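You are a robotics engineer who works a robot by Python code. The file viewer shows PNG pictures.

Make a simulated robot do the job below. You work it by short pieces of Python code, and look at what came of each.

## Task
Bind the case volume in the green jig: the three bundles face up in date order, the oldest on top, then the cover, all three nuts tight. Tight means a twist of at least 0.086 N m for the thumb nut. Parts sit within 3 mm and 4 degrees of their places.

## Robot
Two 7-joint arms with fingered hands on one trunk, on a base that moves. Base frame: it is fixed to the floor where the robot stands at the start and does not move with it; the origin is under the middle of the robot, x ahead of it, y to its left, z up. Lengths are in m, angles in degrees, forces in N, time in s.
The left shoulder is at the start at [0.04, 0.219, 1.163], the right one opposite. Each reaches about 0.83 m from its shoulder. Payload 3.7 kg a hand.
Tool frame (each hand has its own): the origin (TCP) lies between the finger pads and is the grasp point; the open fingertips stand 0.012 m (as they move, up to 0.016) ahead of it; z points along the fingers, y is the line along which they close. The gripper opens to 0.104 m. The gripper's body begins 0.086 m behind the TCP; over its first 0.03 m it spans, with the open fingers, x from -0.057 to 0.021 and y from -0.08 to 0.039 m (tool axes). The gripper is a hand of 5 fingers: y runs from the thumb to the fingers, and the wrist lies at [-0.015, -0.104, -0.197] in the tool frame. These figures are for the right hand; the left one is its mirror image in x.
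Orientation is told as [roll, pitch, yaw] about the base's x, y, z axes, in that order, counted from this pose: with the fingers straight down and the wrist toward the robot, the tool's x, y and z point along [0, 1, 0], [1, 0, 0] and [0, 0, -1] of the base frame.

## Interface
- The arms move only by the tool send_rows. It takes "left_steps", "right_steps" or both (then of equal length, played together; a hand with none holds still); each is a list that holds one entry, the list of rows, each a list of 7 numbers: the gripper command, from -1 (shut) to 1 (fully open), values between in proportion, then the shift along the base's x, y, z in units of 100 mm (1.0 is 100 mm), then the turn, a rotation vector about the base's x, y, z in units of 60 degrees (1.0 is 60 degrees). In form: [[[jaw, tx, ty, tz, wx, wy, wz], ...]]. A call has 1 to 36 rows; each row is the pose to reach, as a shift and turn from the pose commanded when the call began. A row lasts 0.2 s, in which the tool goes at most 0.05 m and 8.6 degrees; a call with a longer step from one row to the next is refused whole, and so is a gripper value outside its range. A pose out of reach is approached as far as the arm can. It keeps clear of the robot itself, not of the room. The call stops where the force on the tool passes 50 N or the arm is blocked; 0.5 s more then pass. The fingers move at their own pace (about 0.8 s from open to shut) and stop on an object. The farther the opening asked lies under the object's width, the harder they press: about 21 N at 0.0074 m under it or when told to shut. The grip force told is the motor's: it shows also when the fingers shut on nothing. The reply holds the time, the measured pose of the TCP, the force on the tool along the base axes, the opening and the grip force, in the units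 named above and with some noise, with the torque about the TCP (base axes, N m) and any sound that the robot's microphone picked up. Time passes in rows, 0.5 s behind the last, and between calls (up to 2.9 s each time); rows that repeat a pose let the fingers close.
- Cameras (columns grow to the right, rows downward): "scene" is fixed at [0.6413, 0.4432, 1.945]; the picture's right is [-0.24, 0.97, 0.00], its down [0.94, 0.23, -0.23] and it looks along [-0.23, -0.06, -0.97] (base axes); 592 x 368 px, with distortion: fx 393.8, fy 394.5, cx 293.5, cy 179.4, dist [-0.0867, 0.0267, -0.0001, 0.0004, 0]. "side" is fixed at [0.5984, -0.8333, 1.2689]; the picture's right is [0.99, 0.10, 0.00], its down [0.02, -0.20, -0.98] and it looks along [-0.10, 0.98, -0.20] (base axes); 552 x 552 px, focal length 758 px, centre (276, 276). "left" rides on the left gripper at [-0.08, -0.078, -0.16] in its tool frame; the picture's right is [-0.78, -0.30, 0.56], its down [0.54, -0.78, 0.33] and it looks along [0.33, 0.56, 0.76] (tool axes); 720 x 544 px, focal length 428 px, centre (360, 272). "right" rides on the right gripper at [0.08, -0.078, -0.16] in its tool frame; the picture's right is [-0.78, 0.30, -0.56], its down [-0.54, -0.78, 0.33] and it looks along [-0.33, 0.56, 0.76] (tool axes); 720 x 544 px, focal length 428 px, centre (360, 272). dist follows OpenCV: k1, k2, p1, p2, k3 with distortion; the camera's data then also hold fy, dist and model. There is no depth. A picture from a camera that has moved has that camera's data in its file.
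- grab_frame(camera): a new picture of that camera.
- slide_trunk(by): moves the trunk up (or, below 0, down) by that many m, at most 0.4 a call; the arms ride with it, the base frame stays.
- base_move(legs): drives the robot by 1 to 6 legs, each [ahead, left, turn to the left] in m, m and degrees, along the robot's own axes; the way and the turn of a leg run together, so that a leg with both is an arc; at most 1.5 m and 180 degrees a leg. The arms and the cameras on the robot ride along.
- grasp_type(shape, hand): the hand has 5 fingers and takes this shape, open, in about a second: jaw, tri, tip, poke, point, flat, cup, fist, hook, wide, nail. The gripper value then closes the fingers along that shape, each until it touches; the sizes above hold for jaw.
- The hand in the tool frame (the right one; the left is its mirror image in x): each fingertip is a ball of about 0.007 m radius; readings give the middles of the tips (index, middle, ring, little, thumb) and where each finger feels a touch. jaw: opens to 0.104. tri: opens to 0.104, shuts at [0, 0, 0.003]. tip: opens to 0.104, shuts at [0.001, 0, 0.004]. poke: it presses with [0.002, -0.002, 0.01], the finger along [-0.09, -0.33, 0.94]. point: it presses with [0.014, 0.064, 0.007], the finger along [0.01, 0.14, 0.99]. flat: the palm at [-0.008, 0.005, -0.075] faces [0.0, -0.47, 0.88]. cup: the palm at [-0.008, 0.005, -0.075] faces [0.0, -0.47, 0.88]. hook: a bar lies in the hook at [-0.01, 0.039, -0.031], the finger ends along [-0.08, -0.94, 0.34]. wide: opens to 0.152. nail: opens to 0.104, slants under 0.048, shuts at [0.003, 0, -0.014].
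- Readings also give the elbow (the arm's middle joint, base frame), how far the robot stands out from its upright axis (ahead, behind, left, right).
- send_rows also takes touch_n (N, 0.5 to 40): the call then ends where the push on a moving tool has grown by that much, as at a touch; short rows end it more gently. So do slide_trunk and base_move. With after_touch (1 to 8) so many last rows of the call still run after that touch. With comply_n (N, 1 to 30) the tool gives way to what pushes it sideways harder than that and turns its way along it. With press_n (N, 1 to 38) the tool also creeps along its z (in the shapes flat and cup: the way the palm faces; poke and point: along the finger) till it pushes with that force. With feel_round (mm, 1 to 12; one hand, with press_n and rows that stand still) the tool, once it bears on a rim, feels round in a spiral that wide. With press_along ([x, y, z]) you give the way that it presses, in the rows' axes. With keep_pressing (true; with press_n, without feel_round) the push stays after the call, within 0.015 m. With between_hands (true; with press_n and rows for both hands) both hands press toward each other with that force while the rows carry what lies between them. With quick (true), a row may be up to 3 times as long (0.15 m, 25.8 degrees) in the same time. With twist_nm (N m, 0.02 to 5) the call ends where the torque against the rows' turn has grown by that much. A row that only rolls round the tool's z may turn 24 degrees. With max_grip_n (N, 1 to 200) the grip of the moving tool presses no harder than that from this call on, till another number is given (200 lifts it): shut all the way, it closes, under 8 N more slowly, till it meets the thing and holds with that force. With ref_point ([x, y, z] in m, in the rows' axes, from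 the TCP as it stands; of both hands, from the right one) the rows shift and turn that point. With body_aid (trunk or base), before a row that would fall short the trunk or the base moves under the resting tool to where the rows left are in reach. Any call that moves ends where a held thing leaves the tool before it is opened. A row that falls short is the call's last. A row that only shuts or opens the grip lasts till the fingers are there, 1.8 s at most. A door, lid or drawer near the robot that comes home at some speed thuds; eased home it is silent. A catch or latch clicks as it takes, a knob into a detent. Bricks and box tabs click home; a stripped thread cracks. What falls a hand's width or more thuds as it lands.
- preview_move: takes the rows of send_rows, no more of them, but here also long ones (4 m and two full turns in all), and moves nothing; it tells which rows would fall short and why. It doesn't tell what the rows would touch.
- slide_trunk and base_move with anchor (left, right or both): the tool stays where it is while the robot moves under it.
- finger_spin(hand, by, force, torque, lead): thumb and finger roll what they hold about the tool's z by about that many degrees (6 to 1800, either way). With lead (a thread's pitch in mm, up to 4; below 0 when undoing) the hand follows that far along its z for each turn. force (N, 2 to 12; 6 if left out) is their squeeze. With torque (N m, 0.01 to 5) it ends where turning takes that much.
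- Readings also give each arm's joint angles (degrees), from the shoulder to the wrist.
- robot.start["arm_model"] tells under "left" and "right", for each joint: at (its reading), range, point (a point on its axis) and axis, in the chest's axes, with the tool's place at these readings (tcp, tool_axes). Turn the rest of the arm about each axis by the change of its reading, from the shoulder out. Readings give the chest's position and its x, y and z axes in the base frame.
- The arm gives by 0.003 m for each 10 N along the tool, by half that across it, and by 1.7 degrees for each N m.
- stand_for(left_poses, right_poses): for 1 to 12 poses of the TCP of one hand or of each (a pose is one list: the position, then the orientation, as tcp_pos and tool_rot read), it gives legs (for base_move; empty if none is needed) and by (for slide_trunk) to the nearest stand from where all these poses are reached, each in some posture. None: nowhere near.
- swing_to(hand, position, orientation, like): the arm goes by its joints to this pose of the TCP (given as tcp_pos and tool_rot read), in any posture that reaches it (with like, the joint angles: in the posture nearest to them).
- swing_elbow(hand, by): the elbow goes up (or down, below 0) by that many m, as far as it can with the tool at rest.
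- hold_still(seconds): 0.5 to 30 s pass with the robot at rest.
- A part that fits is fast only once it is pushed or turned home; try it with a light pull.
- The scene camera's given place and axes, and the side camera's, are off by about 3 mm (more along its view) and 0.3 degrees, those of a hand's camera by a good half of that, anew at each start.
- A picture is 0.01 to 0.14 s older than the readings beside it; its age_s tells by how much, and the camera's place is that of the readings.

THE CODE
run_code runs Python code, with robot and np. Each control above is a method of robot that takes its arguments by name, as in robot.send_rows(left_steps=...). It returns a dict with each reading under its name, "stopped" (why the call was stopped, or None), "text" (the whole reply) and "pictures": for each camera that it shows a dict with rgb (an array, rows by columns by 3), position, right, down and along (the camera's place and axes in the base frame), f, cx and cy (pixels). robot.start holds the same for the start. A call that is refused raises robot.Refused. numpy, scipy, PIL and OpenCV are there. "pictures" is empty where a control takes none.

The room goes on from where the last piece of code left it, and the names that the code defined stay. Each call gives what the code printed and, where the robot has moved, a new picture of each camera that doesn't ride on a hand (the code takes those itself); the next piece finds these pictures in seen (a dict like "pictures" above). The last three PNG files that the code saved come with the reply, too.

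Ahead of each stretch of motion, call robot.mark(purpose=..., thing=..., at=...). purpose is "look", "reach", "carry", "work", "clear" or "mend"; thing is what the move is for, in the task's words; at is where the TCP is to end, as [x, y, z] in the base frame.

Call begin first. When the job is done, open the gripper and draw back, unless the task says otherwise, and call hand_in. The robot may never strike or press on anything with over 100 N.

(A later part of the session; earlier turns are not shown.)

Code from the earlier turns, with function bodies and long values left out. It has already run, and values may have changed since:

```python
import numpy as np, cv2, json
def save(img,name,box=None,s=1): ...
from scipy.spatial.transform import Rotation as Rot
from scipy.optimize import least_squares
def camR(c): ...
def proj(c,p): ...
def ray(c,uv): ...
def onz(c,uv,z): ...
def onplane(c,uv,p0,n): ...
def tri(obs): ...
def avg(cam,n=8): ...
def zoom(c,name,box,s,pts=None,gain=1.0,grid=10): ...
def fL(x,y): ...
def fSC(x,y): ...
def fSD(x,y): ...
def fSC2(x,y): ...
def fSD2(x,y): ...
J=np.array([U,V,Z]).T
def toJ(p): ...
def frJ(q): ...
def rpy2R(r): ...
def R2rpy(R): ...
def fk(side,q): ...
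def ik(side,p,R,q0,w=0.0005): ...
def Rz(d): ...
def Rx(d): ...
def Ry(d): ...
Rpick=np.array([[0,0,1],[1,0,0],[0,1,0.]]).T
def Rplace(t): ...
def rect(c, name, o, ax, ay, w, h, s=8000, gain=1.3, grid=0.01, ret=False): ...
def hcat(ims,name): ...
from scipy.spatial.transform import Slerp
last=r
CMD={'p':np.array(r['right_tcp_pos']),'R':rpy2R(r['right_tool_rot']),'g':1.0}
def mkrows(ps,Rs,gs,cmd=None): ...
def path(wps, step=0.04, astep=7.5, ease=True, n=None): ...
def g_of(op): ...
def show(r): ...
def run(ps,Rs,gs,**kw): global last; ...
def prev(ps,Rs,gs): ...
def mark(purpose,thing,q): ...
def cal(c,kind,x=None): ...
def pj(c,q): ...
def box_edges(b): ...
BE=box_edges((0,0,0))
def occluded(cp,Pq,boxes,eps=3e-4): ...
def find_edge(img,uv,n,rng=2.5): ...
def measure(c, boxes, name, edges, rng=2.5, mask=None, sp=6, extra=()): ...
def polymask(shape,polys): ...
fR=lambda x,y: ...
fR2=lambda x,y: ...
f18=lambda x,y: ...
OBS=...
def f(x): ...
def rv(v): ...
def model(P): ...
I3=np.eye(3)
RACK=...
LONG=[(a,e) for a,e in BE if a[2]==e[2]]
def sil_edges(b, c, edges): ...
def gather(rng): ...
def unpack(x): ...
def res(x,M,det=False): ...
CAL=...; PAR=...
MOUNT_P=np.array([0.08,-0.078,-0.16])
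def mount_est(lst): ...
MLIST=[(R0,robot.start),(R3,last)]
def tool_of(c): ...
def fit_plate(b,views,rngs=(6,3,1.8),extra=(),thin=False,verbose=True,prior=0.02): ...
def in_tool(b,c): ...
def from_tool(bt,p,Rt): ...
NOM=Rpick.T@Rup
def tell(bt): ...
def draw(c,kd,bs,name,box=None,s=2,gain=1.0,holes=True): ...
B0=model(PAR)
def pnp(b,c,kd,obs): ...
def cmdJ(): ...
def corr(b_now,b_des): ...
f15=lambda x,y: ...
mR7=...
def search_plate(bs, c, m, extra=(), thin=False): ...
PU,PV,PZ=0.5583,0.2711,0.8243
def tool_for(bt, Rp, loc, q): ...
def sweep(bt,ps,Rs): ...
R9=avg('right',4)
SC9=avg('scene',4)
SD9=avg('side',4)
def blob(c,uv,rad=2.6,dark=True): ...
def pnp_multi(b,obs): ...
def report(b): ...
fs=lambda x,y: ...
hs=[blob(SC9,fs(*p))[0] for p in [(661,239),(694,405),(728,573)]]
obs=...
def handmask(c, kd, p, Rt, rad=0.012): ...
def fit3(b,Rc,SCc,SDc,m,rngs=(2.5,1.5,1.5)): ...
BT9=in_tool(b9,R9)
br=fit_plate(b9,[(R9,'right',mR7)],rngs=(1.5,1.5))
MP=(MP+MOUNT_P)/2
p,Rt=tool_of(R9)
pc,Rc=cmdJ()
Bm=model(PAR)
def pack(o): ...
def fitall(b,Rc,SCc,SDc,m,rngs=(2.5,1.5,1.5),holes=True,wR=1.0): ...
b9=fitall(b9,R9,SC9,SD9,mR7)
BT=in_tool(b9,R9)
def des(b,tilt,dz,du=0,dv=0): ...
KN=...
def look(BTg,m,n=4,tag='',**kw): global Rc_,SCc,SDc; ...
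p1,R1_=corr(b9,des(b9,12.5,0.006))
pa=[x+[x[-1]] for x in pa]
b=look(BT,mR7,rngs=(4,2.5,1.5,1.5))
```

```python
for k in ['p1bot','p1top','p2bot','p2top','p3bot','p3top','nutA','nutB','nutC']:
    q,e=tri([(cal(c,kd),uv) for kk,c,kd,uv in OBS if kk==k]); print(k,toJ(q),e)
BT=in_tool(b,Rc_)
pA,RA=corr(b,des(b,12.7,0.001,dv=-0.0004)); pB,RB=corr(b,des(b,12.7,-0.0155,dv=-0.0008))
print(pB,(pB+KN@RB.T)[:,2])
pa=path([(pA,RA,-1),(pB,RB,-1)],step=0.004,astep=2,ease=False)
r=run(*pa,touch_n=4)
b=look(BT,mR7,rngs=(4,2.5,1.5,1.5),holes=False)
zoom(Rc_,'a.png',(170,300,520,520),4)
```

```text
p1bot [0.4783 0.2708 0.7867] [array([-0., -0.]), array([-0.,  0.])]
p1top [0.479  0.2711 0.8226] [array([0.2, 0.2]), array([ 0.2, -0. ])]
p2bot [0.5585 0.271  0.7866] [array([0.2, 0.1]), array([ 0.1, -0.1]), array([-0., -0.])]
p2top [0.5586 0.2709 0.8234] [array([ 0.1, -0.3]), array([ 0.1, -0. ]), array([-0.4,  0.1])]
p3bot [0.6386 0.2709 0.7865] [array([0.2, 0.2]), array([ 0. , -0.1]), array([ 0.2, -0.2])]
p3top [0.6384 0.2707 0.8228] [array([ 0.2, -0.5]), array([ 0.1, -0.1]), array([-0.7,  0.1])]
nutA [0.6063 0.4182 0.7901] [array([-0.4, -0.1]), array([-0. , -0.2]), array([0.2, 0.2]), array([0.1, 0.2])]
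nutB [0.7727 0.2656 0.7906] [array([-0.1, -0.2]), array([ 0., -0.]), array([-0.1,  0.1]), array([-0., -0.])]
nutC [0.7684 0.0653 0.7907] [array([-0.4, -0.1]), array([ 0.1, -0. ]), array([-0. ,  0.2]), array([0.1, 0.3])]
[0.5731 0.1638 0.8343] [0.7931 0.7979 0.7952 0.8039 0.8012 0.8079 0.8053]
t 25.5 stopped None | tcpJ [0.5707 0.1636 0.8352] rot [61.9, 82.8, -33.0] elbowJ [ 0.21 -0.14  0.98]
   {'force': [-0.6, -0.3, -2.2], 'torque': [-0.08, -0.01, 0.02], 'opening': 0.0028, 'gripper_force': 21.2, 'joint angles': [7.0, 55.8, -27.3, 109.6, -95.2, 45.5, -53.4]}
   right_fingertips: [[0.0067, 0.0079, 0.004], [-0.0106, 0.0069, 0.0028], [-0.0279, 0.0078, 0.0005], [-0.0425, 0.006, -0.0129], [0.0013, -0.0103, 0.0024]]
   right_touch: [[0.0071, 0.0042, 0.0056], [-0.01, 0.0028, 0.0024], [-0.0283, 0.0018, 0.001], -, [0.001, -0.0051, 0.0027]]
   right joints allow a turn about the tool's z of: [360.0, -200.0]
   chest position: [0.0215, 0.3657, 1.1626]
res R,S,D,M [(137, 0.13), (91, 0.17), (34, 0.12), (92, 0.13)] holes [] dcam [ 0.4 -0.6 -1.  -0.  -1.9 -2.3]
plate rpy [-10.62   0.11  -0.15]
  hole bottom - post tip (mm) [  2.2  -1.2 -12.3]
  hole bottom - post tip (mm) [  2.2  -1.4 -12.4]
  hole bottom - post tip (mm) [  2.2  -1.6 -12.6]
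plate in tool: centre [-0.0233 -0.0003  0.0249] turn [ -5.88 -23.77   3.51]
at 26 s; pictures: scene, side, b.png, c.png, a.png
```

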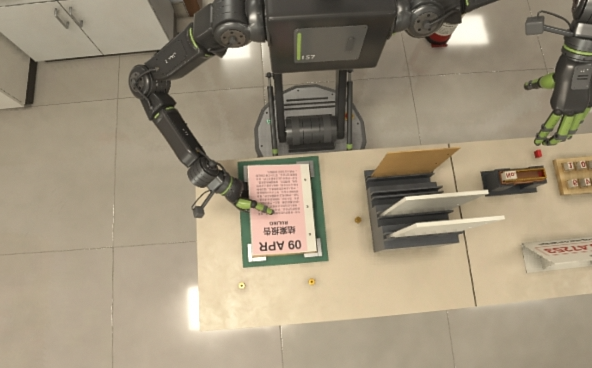

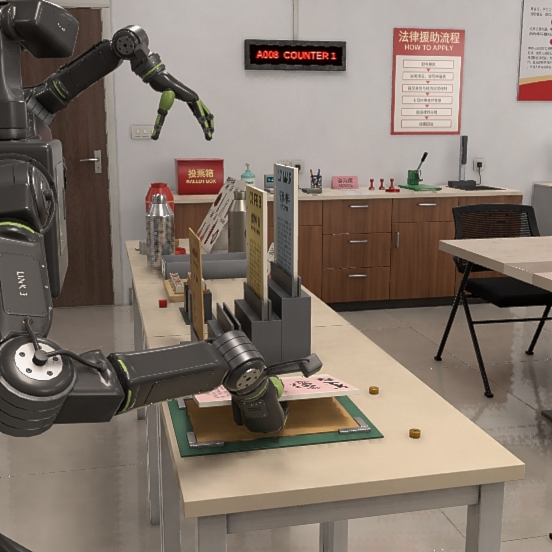

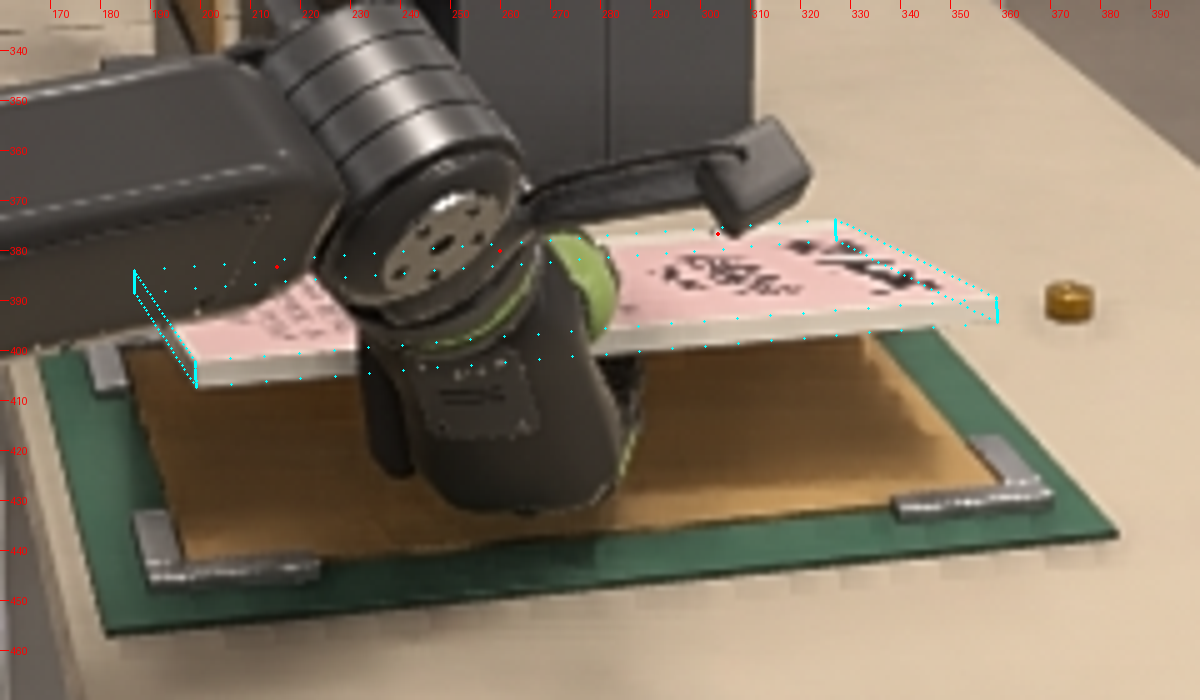

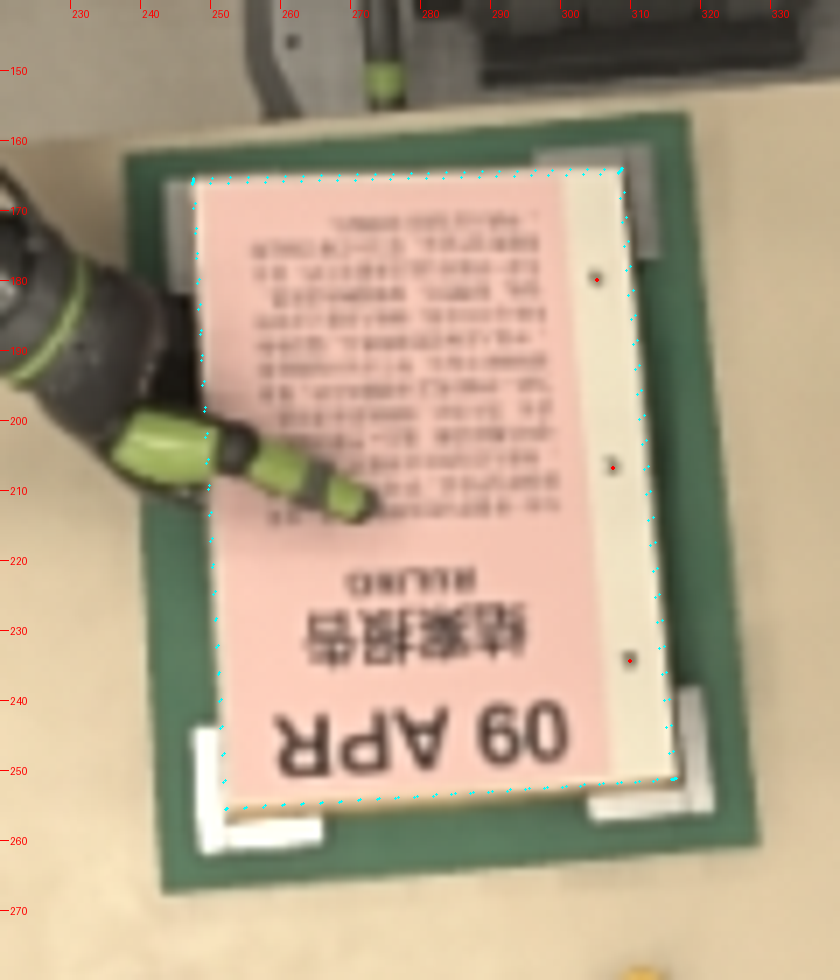

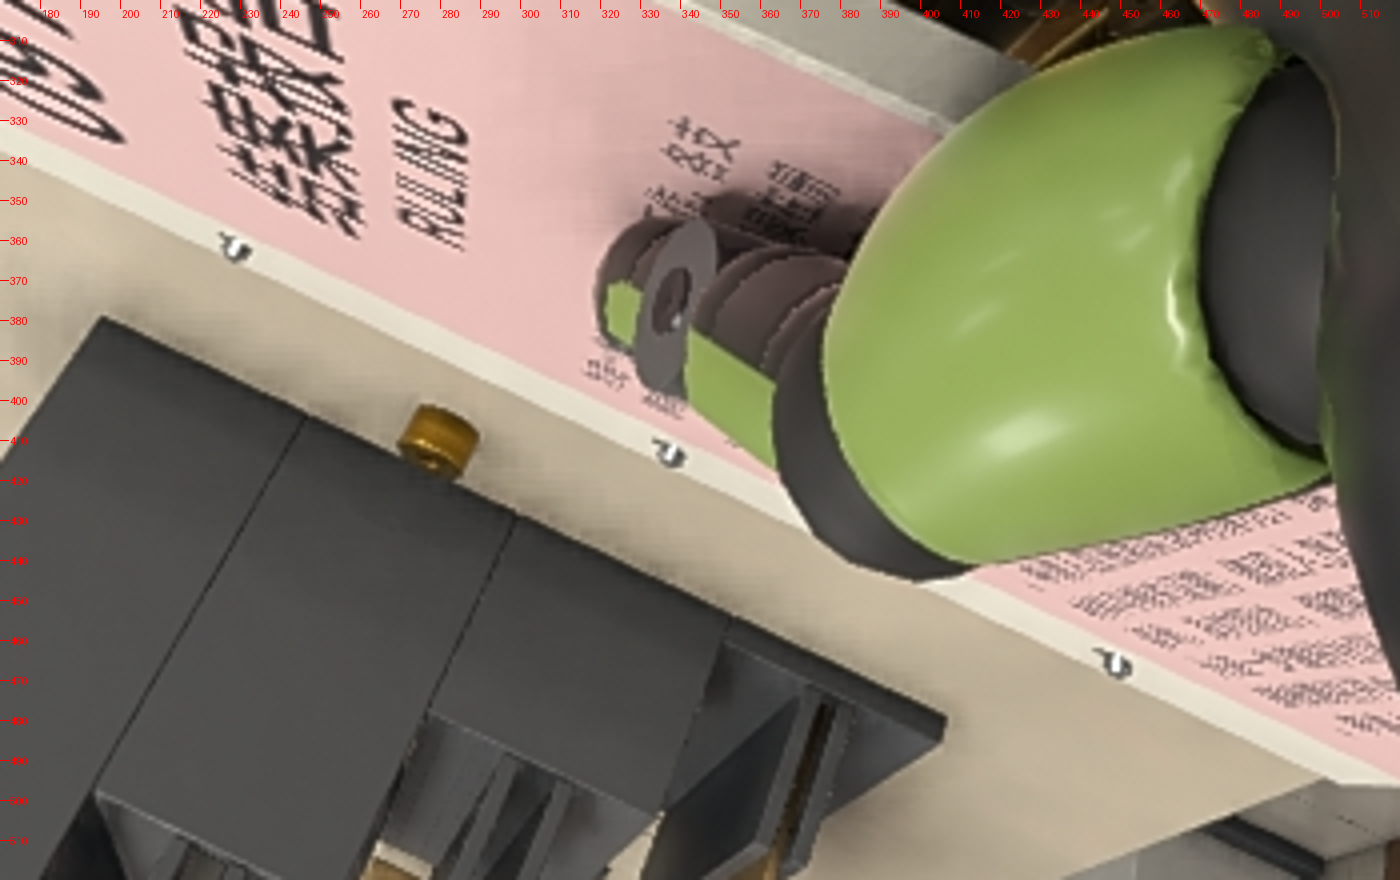

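```python
p0,R0_=cmdJ()
def release_path(p0,R0_,S,vend=0.07):
    wp=[(p0+[0,-0.02,0.002],Rx(-3)@R0_,g_of(0.018)),(np.array([p0[0],0.112,p0[2]-0.004]),Rx(-16)@R0_,g_of(0.020)),(np.array([p0[0],0.09,p0[2]-0.012]),Rx(-24)@R0_,g_of(0.022)),(np.array([p0[0],vend,p0[2]-0.010]),Rx(-24)@R0_,g_of(0.022))]
    g=CMD['g']; CMD['g']=g_of(0.016); pa=path(wp,step=0.012,astep=5); CMD['g']=g
    pa=[[p0]+pa[0],[R0_]+pa[1],[g_of(0.016)]+pa[2]]
    KO=KN+[0,0.004,0]
    for p,R in zip(pa[0],pa[1]):
        K=p+KO@R.T; i=K[:,2].argmin(); print(p.round(3),'lowest',K[i].round(4))
    return pa
pa=release_path(p0,R0_,0.788)
mark('clear','the 09 APR bundle',pa[0][-1])
r=run(*pa)
Rc_=avg('right',3); SCc=avg('scene',4); SDc=avg('side',4)
bflat=(np.array([PU,PV-0.076,0.792]),I3,B0['pink'][2])
draw(Rc_,'right',[bflat],'a.png',s=1.5); draw(SDc,'side',[bflat],'b.png',box=(160,330,400,470),s=5); draw(SCc,'scene',[bflat],'c.png',box=(220,140,340,280),s=7)
```

```text
[0.573 0.164 0.834] lowest [0.5547 0.1363 0.7891]
[0.573 0.158 0.835] lowest [0.5547 0.1295 0.7906]
[0.573 0.147 0.836] lowest [0.5547 0.117  0.7924]
[0.573 0.135 0.836] lowest [0.5547 0.103  0.7939]
[0.573 0.124 0.833] lowest [0.5547 0.0889 0.7943]
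[0.573 0.114 0.831] lowest [0.5547 0.0751 0.7944]
[0.573 0.103 0.827] lowest [0.5388 0.0696 0.7927]
[0.573 0.093 0.823] lowest [0.5388 0.0571 0.7909]
[0.573 0.082 0.822] lowest [0.5388 0.0453 0.7914]
[0.573 0.074 0.823] lowest [0.5388 0.0375 0.7923]
[0.573 0.07  0.824] lowest [0.5388 0.0337 0.7933]
t 28.7 stopped None | tcpJ [0.5736 0.0691 0.8252] rot [31.5, 60.4, -62.5] elbowJ [ 0.21 -0.17  1.03]
   {'force': [0.6, 0.3, -0.4], 'torque': [-0.01, 0.01, 0.01], 'opening': 0.0219, 'gripper_force': 0.0, 'joint angles': [10.2, 66.3, -27.4, 111.8, -109.2, 55.1, -47.3]}
   right_fingertips: [[0.0056, 0.0178, 0.0031], [-0.0112, 0.018, 0.0038], [-0.0273, 0.0184, 0.0001], [-0.0433, 0.0193, -0.0133], [-0.0002, -0.0182, 0.0019]]
   right joints allow a turn about the tool's z of: [360.0, -200.0]
   chest position: [0.0213, 0.3656, 1.1622]
at 29 s; pictures: scene, side, a.png, b.png, c.png
```

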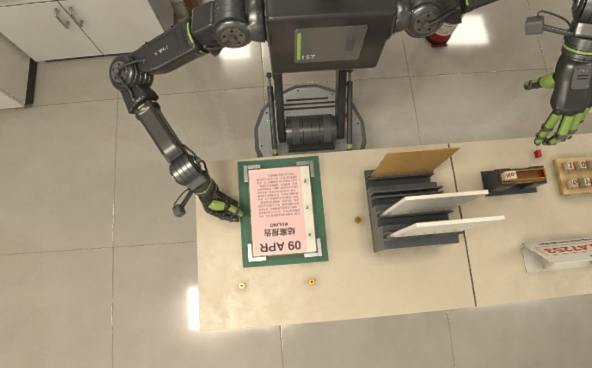

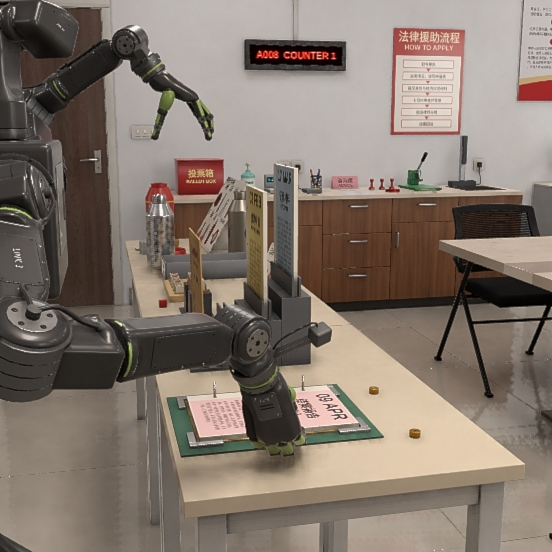

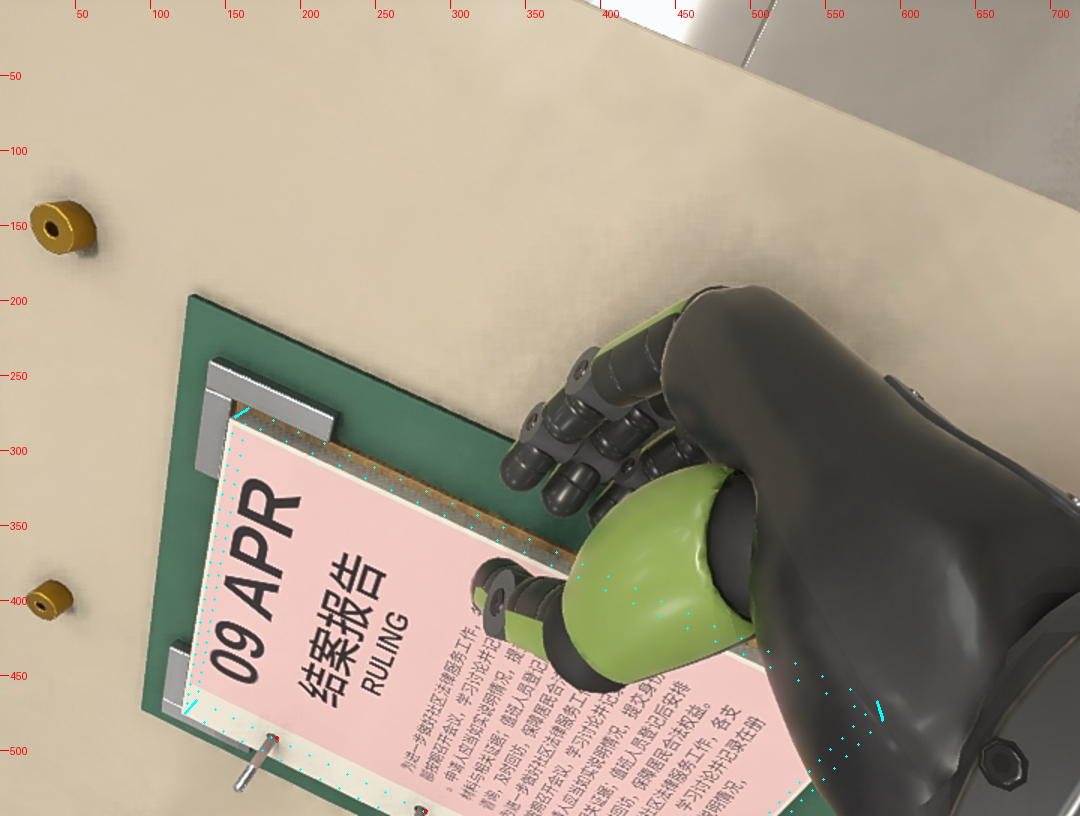

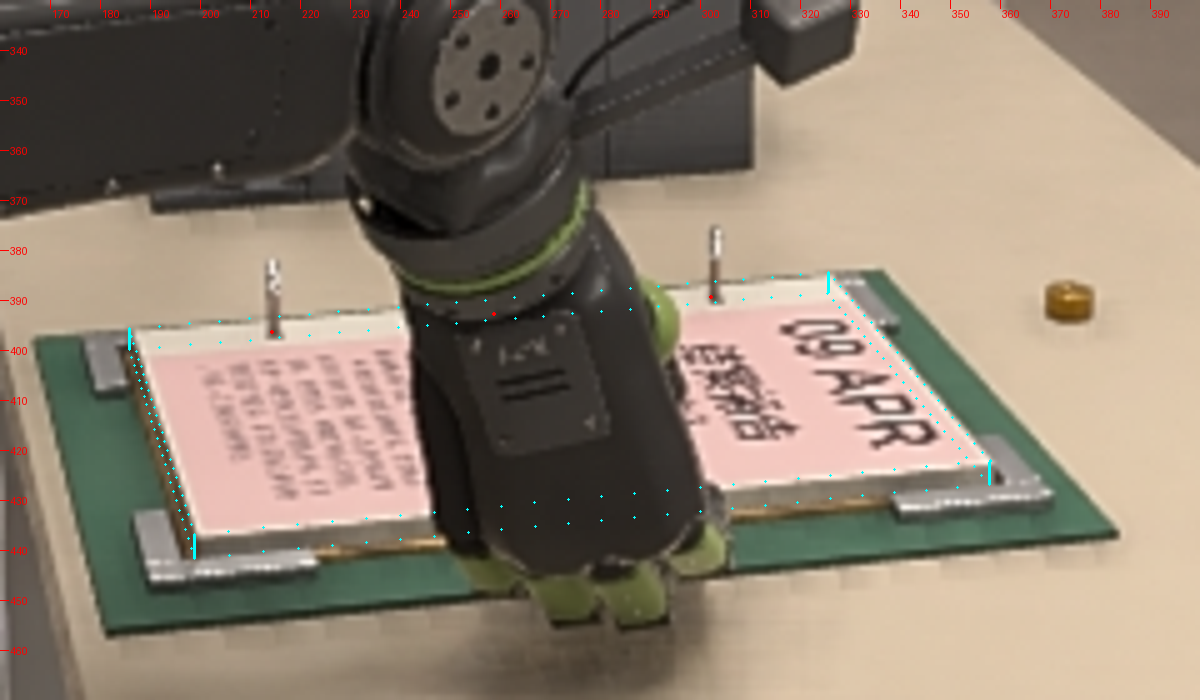

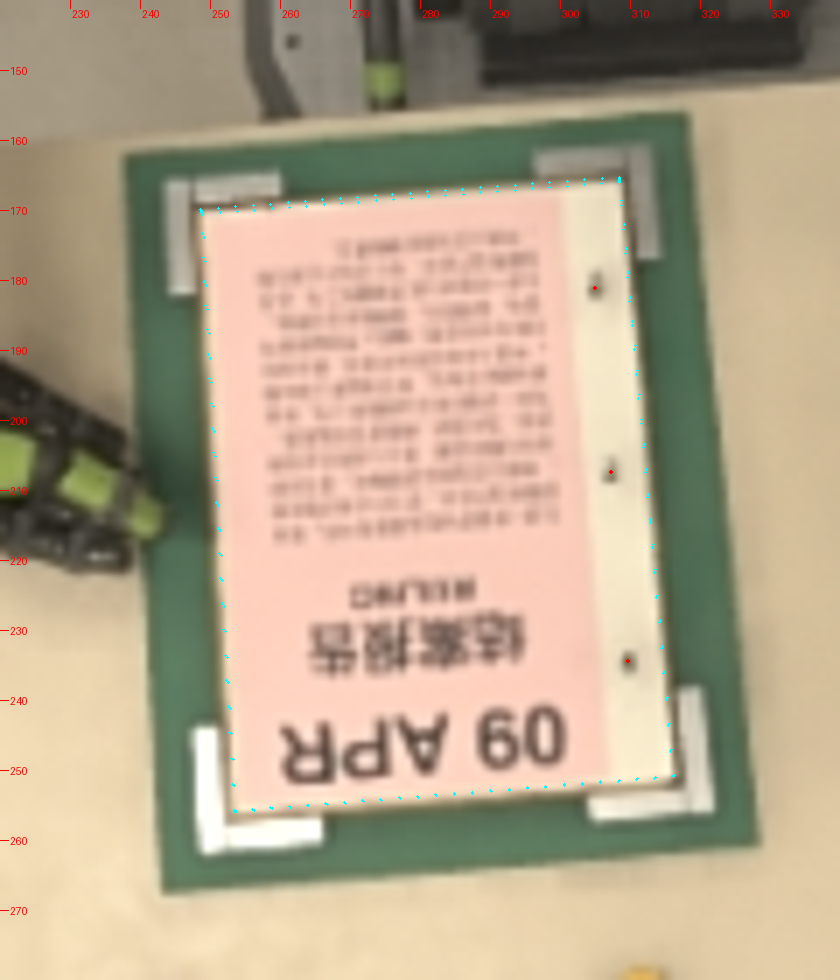

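```python
Rpost1=Rc_
def handpts(p,R): return p+np.array([[0.08,-0.078,-0.16],[0.11,-0.078,-0.16],[0.024,0.035,0.011],[0.024,-0.035,0.011],[-0.058,0.035,0.0],[-0.011,0.05,-0.03],[-0.058,0.04,-0.08],[-0.015,-0.104,-0.197]])@R.T
def reach_plate(u,zc,depth=0.06,pitch=5,op=0.032):
    p0,R0_=cmdJ(); Rg=Rx(pitch)@Rpick; pg=np.array([u,0.464+depth,zc+0.005])
    sl=Slerp([0,1],Rot.from_matrix([R0_,Rg]))
    zl=max(0.93,pg[2]-0.07)
    wp=[(np.array([p0[0]+0.15*(u-p0[0]),p0[1]+0.025,0.89]),sl(0.18).as_matrix(),g_of(op)),
        (np.array([p0[0]+0.7*(u-p0[0]),0.25,zl]),sl(0.68).as_matrix(),g_of(op)),
        (np.array([u,0.40,pg[2]-0.003]),Rg,g_of(op)),(pg,Rg,g_of(op-0.006))]
    pa=path(wp,step=0.04,astep=7.5)
    return pa
pa=reach_plate(0.6756,1.0516)
for p,R in zip(pa[0],pa[1]):
    H=handpts(p,R); print(p.round(3),'vmax',H[:,1].max().round(3),'zmin',H[:,2].min().round(3))
prev(*pa)
```

```text
[0.577 0.075 0.843] vmax 0.094 zmin 0.795
[0.584 0.087 0.875] vmax 0.106 zmin 0.821
[0.592 0.102 0.899] vmax 0.122 zmin 0.841
[0.601 0.122 0.918] vmax 0.142 zmin 0.857
[0.611 0.147 0.935] vmax 0.166 zmin 0.87
[0.621 0.175 0.95 ] vmax 0.193 zmin 0.883
[0.631 0.205 0.964] vmax 0.222 zmin 0.897
[0.641 0.235 0.979] vmax 0.251 zmin 0.911
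[0.649 0.267 0.996] vmax 0.282 zmin 0.927
[0.659 0.299 1.015] vmax 0.313 zmin 0.946
[0.667 0.332 1.033] vmax 0.344 zmin 0.964
[0.673 0.368 1.048] vmax 0.378 zmin 0.981
[0.676 0.406 1.054] vmax 0.415 zmin 0.989
[0.676 0.445 1.055] vmax 0.453 zmin 0.991
[0.676 0.483 1.056] vmax 0.492 zmin 0.992
[0.676 0.51  1.057] vmax 0.519 zmin 0.992
[0.676 0.524 1.057] vmax 0.533 zmin 0.992
every row is in reach
right fingertips at the last pose, as now bent (base frame): [[0.489, 0.721, 1.063], [0.488, 0.722, 1.046], [0.489, 0.72, 1.03], [0.495, 0.709, 1.013], [0.455, 0.709, 1.057]]
at 29 s; pictures: scene, side
```

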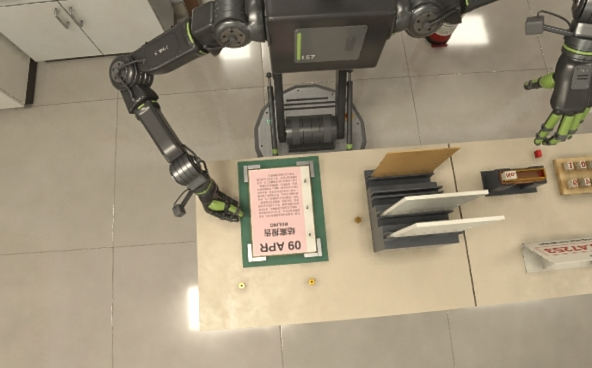

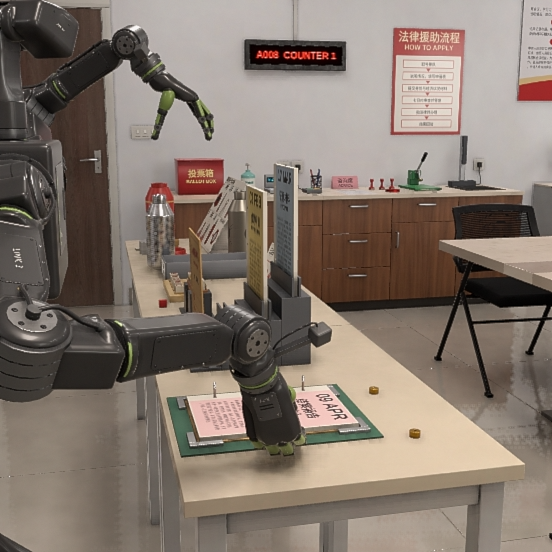

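```python
mark('reach','the 17 MAR bundle',pa[0][-1])
def addgrip(pa,n=3): return [pa[0]+[pa[0][-1]]*n,pa[1]+[pa[1][-1]]*n,pa[2]+[-1]*n]
r=run(*addgrip(pa,2))
Rg_=avg('right',3); SCg=avg('scene',6); SDg=avg('side',6); MLIST.append((Rg_,r))
bb=B0['blu']
bg=search_plate([(bb[0]+[d,0,0],rv([0,d/0.12,0])@bb[1],bb[2]) for d in (0,-0.0015,-0.003,0.0015)],Rg_,mR7,RACK); BT=in_tool(bg,Rg_); tell(BT)
draw(Rg_,'right',[bg],'a.png',s=1.5)
zoom(Rpost1,'b.png',(120,460,320,544),7,pts=np.vstack([pj(cal(Rpost1,'right'),[PU+x,PV,z]) for x in (0,0.08) for z in (0.795,0.8235)]))
zoom(SDg,'c.png',(200,365,320,405),12,pts=np.vstack([pj(cal(SDg,'side'),[PU+x,PV,z]) for x in (-0.08,0,0.08) for z in (0.795,0.8235)]))
```

```text
t 34.1 stopped None | tcpJ [0.676  0.526  1.0588] rot [94.8, -0.1, 18.4] elbowJ [0.39 0.12 0.93]
   {'force': [1.8, 1.9, 1.1], 'torque': [0.06, -0.26, 0.0], 'opening': 0.0017, 'gripper_force': 21.0, 'joint angles': [39.6, 1.7, -45.6, 87.9, -141.8, 19.7, -93.9]}
   right_mean force: [1.56, 1.31, -0.14]
   right_fingertips: [[0.0063, 0.0062, 0.0037], [-0.0117, 0.0073, 0.0039], [-0.028, 0.0073, 0.0009], [-0.0429, 0.0067, -0.0117], [0.0003, -0.0112, 0.0036]]
   right_touch: [[0.0056, 0.0017, 0.0033], [-0.0124, 0.0016, 0.0042], [-0.0278, 0.0023, 0.0007], [-0.0427, 0.0015, -0.0116], [-0.0007, -0.0064, 0.0032]]
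   right joints allow a turn about the tool's z of: [140.0, -90.0]
   chest position: [0.0216, 0.3682, 1.1622]
inliers (np.int64(212), 245)
plate in tool: centre [-0.0096 -0.0023  0.0298] turn [ 0.39 -4.96  0.17]
at 34 s; pictures: scene, side, a.png, b.png, c.png
```

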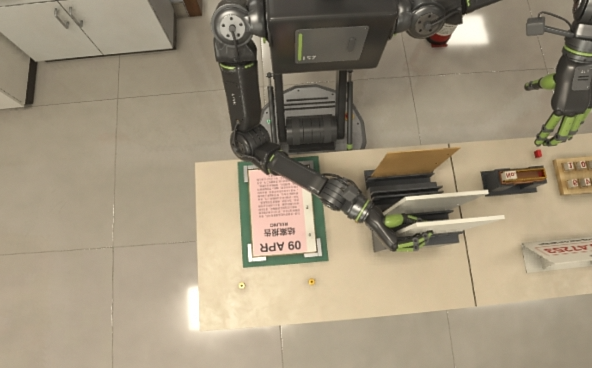

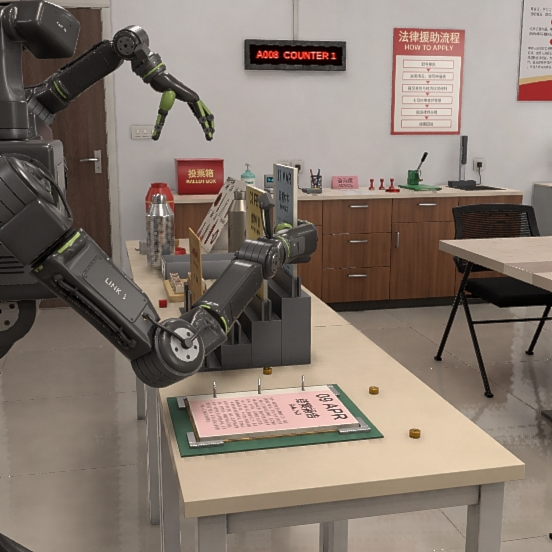

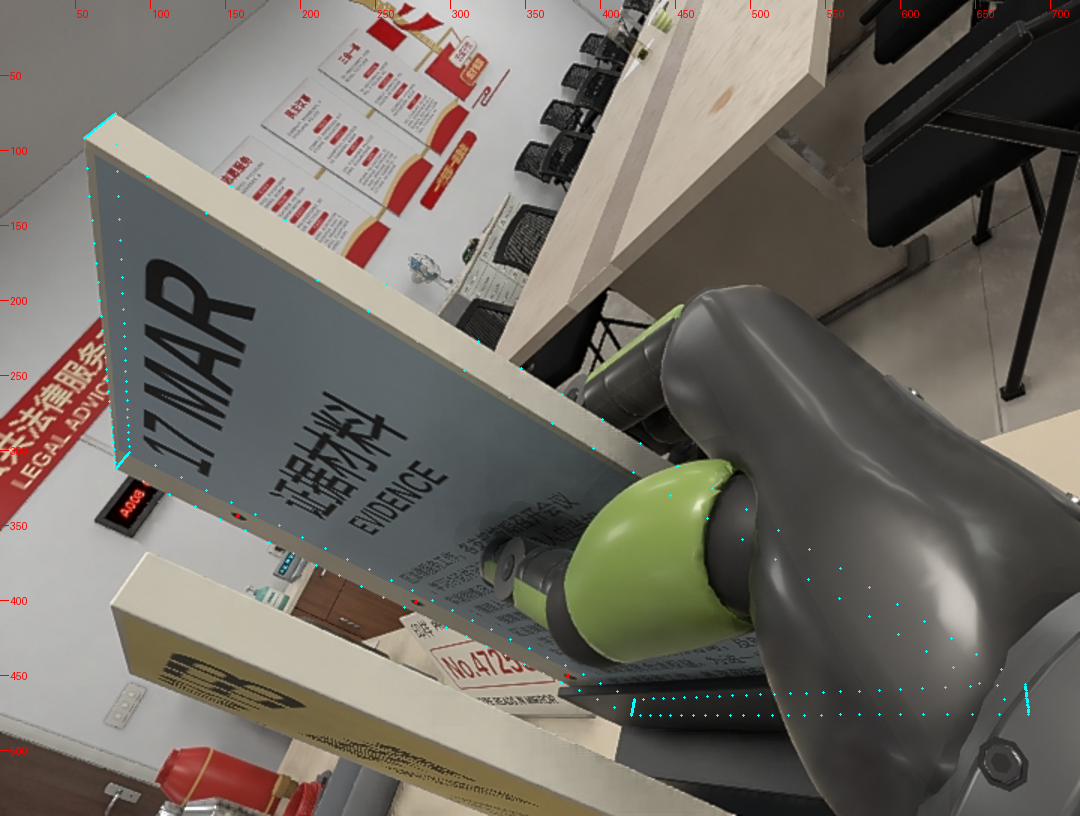

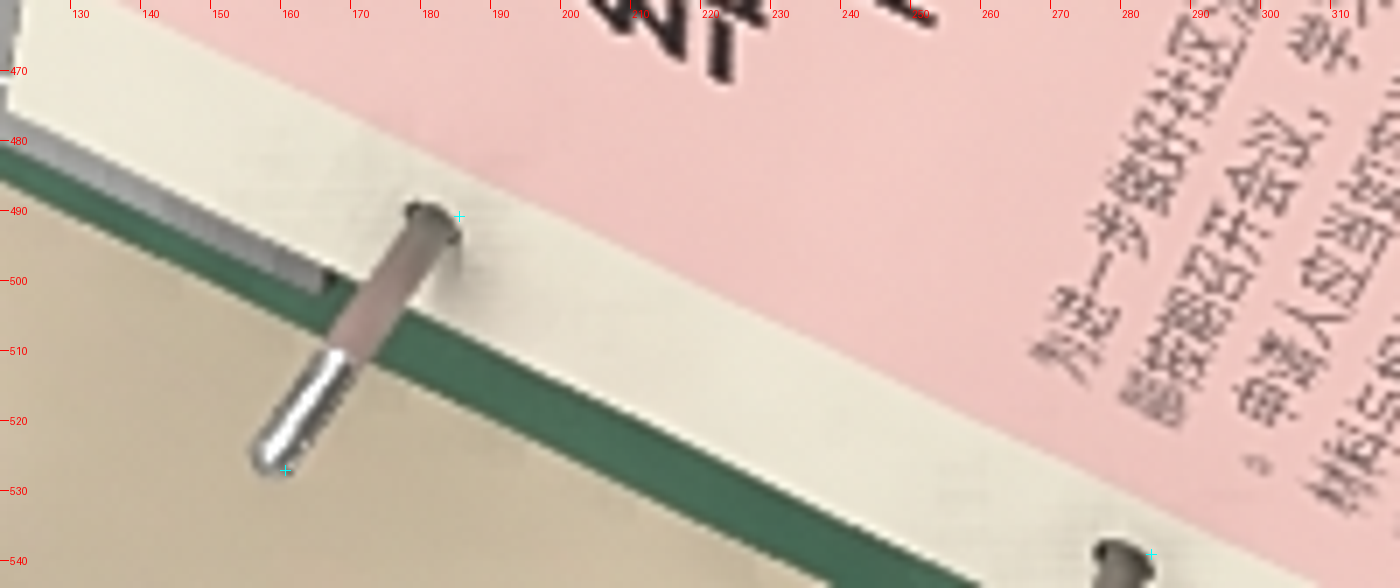

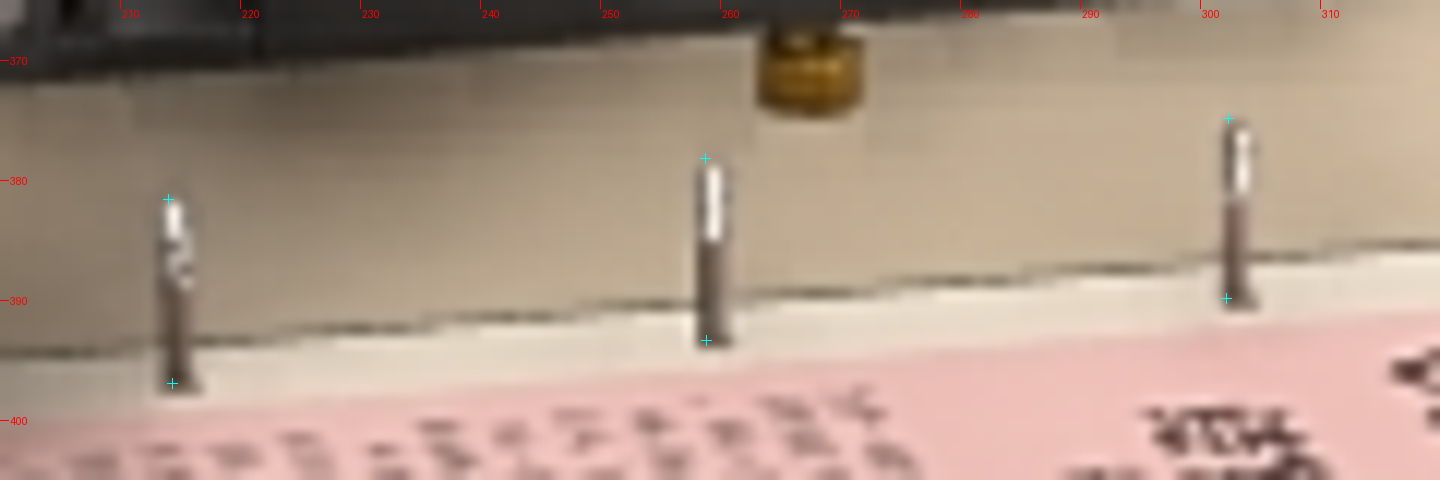

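```python
PU,PV,PZ=0.5592,0.2707,0.8236
def predict(bt,turn):
    # bundle pivots about the pinch
    piv=np.array([-0.005,-0.002,0.003]); Rn=rv(np.radians(turn))@NOM; D=Rn@bt[1].T
    return (piv+D@(bt[0]-piv),Rn,bt[2])
def carry(bt,btp,tilt,dz,lift=0.048):
    p0,R0_=cmdJ(); u=p0[0]
    w1=(p0+[0,-0.018,lift],R0_,-1)
    w2=(np.array([u,0.41,p0[2]+lift+0.003]),R0_,-1)
    w3=(np.array([u-0.004,0.305,max(p0[2]+0.02,1.0)]),R0_,-1)
    w5=tool_for(btp,Rx(-tilt),[0,0.076,-bt[2][2]],[PU,PV,PZ+dz])+(-1,)
    w4=(np.array([0.3*u+0.7*w5[0][0],0.205,0.5*(w3[0][2]+0.93)]),Slerp([0,1],Rot.from_matrix([w3[1],w5[1]]))(0.6).as_matrix(),-1)
    return path([w1,w2,w3,w4,w5],step=0.04,astep=7.5)
BTp=predict(BT,[-5.5,-11,2])
pa=carry(BT,BTp,12.5,0.022)
sweep(BTp,pa[0],pa[1]); prev(*pa)
```

```text
tcp [0.676 0.52  1.078] plate u 0.658 0.694 vmax 0.654 zmin 0.93 wrist [0.572 0.325 1.046]
tcp [0.676 0.499 1.105] plate u 0.658 0.694 vmax 0.632 zmin 0.958 wrist [0.572 0.304 1.073]
tcp [0.676 0.46  1.107] plate u 0.658 0.694 vmax 0.593 zmin 0.96 wrist [0.572 0.265 1.075]
tcp [0.676 0.421 1.108] plate u 0.658 0.694 vmax 0.554 zmin 0.96 wrist [0.572 0.226 1.075]
tcp [0.675 0.382 1.104] plate u 0.658 0.693 vmax 0.516 zmin 0.957 wrist [0.571 0.187 1.072]
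tcp [0.674 0.344 1.093] plate u 0.656 0.692 vmax 0.478 zmin 0.946 wrist [0.57  0.149 1.061]
tcp [0.672 0.308 1.078] plate u 0.654 0.69 vmax 0.442 zmin 0.931 wrist [0.568 0.113 1.046]
tcp [0.668 0.287 1.068] plate u 0.635 0.7 vmax 0.42 zmin 0.92 wrist [0.558 0.093 1.048]
tcp [0.66  0.269 1.059] plate u 0.61 0.707 vmax 0.402 zmin 0.913 wrist [0.546 0.077 1.054]
tcp [0.649 0.254 1.05 ] plate u 0.583 0.71 vmax 0.387 zmin 0.909 wrist [0.532 0.063 1.06 ]
tcp [0.636 0.24  1.041] plate u 0.556 0.711 vmax 0.372 zmin 0.906 wrist [0.519 0.052 1.066]
tcp [0.624 0.229 1.032] plate u 0.53 0.71 vmax 0.36 zmin 0.905 wrist [0.508 0.042 1.072]
tcp [0.611 0.218 1.021] plate u 0.506 0.708 vmax 0.348 zmin 0.904 wrist [0.499 0.033 1.075]
tcp [0.601 0.208 1.007] plate u 0.486 0.707 vmax 0.336 zmin 0.902 wrist [0.494 0.024 1.076]
tcp [0.593 0.198 0.99 ] plate u 0.469 0.706 vmax 0.325 zmin 0.898 wrist [0.493 0.016 1.073]
tcp [0.586 0.189 0.967] plate u 0.456 0.703 vmax 0.314 zmin 0.889 wrist [0.494 0.009 1.062]
tcp [0.579 0.181 0.938] plate u 0.445 0.7 vmax 0.305 zmin 0.876 wrist [0.497 0.002 1.044]
tcp [0.572 0.173 0.906] plate u 0.436 0.695 vmax 0.296 zmin 0.861 wrist [ 0.502 -0.004  1.022]
tcp [0.568 0.169 0.882] plate u 0.432 0.69 vmax 0.29 zmin 0.849 wrist [ 0.507 -0.008  1.005]
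tcp [0.566 0.167 0.87 ] plate u 0.431 0.688 vmax 0.287 zmin 0.842 wrist [ 0.509 -0.01   0.995]
every row is in reach
right fingertips at the last pose, as now bent (base frame): [[0.488, 0.342, 0.865], [0.47, 0.34, 0.862], [0.455, 0.334, 0.862], [0.442, 0.319, 0.862], [0.481, 0.342, 0.881]]
at 34 s; pictures: scene, side
```

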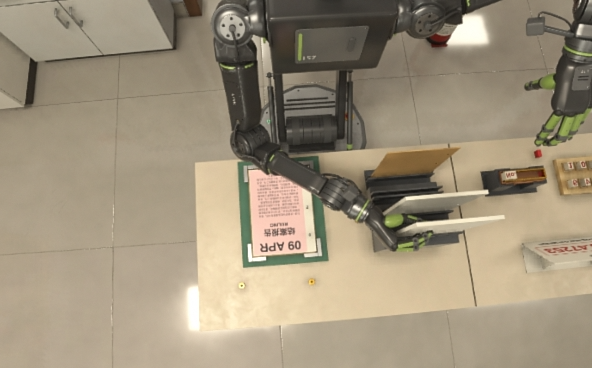

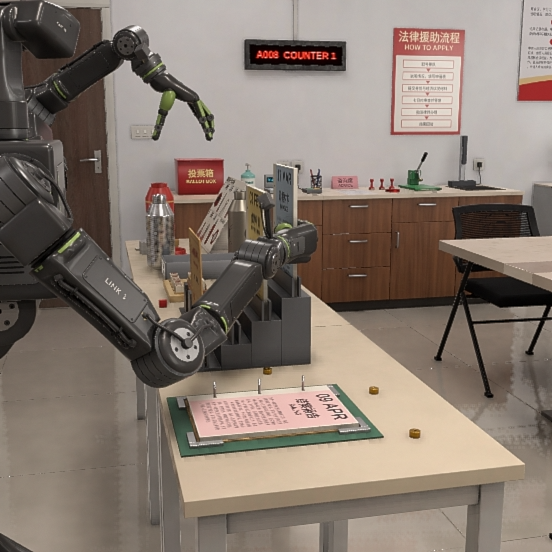

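```python
mark('carry','the 17 MAR bundle',pa[0][-1]-[0,0,0.03])
r=run(*pa)
def autofit(bt,m,angs,sags,rolls=(0,3)):
    global Rc_,SCc,SDc
    Rc_=avg('right',4); SCc=avg('scene',4); SDc=avg('side',4); p,Rt=tool_of(Rc_)
    cR=cal(Rc_,'right'); cS=cal(SCc,'scene'); mS=handmask(SCc,'scene',p,Rt)
    def gradimg(c,s):
        im=cv2.GaussianBlur(c['rgb'].astype(np.float32),(0,0),s); return cv2.Sobel(im,cv2.CV_32F,1,0,ksize=3),cv2.Sobel(im,cv2.CV_32F,0,1,ksize=3)
    GS=gradimg(SCc,1.0); GR=gradimg(Rc_,2.0)
    def score(b):
        sc=0
        for cc,G,mm in ((cS,GS,mS),(cR,GR,m)):
            tot=0
            for a,e in sil_edges(b,cc,LONG):
                loc=a+np.linspace(0.03,0.97,30)[:,None]*(e-a); uv=pj(cc,b[0]+(loc*b[2])@b[1].T); t=uv[-1]-uv[0]; t/=np.linalg.norm(t)+1e-9
                iu=uv.astype(int); ok=(iu[:,0]>=0)&(iu[:,1]>=0)&(iu[:,0]<mm.shape[1])&(iu[:,1]<mm.shape[0]); iu=iu[ok]; iu=iu[~mm[iu[:,1],iu[:,0]]]
                g=np.linalg.norm(G[0][iu[:,1],iu[:,0]]*t[1]-G[1][iu[:,1],iu[:,0]]*t[0],axis=1); tot+=np.minimum(g,90).sum()
            sc+=tot
        return sc
    cands=[]
    for a in angs:
        for s_ in sags:
            for ro in rolls:
                for dx in (0,-0.003):
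                    q=predict(bt,[s_,a,ro]); b=from_tool((q[0]+[dx,0,0],q[1],q[2]),p,Rt); cands.append((score(b),a,s_,ro,dx,b))
    cands.sort(key=lambda x:-x[0]); print([c[:5] for c in cands[:3]])
    b=fitall(cands[0][5],Rc_,SCc,SDc,m,rngs=(4,2.5,1.5,1.5)); report(b); tell(in_tool(b,Rc_))
    draw(Rc_,'right',[b],'a.png',s=1.5); draw(SDc,'side',[b],'b.png',box=(160,330,400,470),s=5); draw(SCc,'scene',[b],'c.png',box=(220,140,340,280),s=7)
    return b
b=autofit(BT,mR7,np.arange(-22,-4,1.5),np.arange(-9,-1,1.5),(0,1.5,3))
```

```text
t 38.6 stopped None | tcpJ [0.5665 0.1671 0.8713] rot [29.1, 82.5, -52.8] elbowJ [ 0.26 -0.16  1.04]
   {'force': [0.1, 0.9, -2.2], 'torque': [-0.08, -0.04, 0.02], 'opening': 0.0003, 'gripper_force': 21.1, 'joint angles': [31.4, 64.4, -49.0, 106.7, -77.2, 51.3, -62.3]}
   right_fingertips: [[0.009, 0.0072, 0.0039], [-0.0113, 0.0069, 0.0043], [-0.0278, 0.0055, 0.0004], [-0.0418, 0.0038, -0.0119], [0.0018, -0.0111, 0.0036]]
   right_touch: [[0.0088, 0.0034, 0.0049], [-0.0109, 0.0017, 0.005], [-0.0275, 0.0006, 0.0012], [-0.0413, -0.0006, -0.0128], [0.0021, -0.0058, 0.0018]]
   right joints allow a turn about the tool's z of: [360.0, -210.0]
   chest position: [0.0215, 0.3646, 1.1628]
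[(np.float64(14888.336381254292), np.float64(-13.0), np.float64(-7.5), 3, 0), (np.float64(14813.669039525375), np.float64(-13.0), np.float64(-6.0), 3, 0), (np.float64(14579.307982244143), np.float64(-14.5), np.float64(-6.0), 3, 0)]
res R,S,D,M [(152, 0.16), (82, 0.17), (40, 0.27), (68, 0.1)] holes [-0.06  0.26 -0.03  0.03 -0.13  0.06] dcam [ 2.  -2.4 -0.8  5.5  3.6  0.5]
plate rpy [-13.59   1.8    2.31]
  hole bottom - post tip (mm) [-3.9 -6.4 24.1]
  hole bottom - post tip (mm) [-4.  -3.2 21.6]
  hole bottom - post tip (mm) [-4.1  0.  19.1]
plate in tool: centre [-0.0118  0.001   0.0251] turn [ -6.65 -13.39   3.1 ]
at 39 s; pictures: scene, side, a.png, b.png, c.png
```

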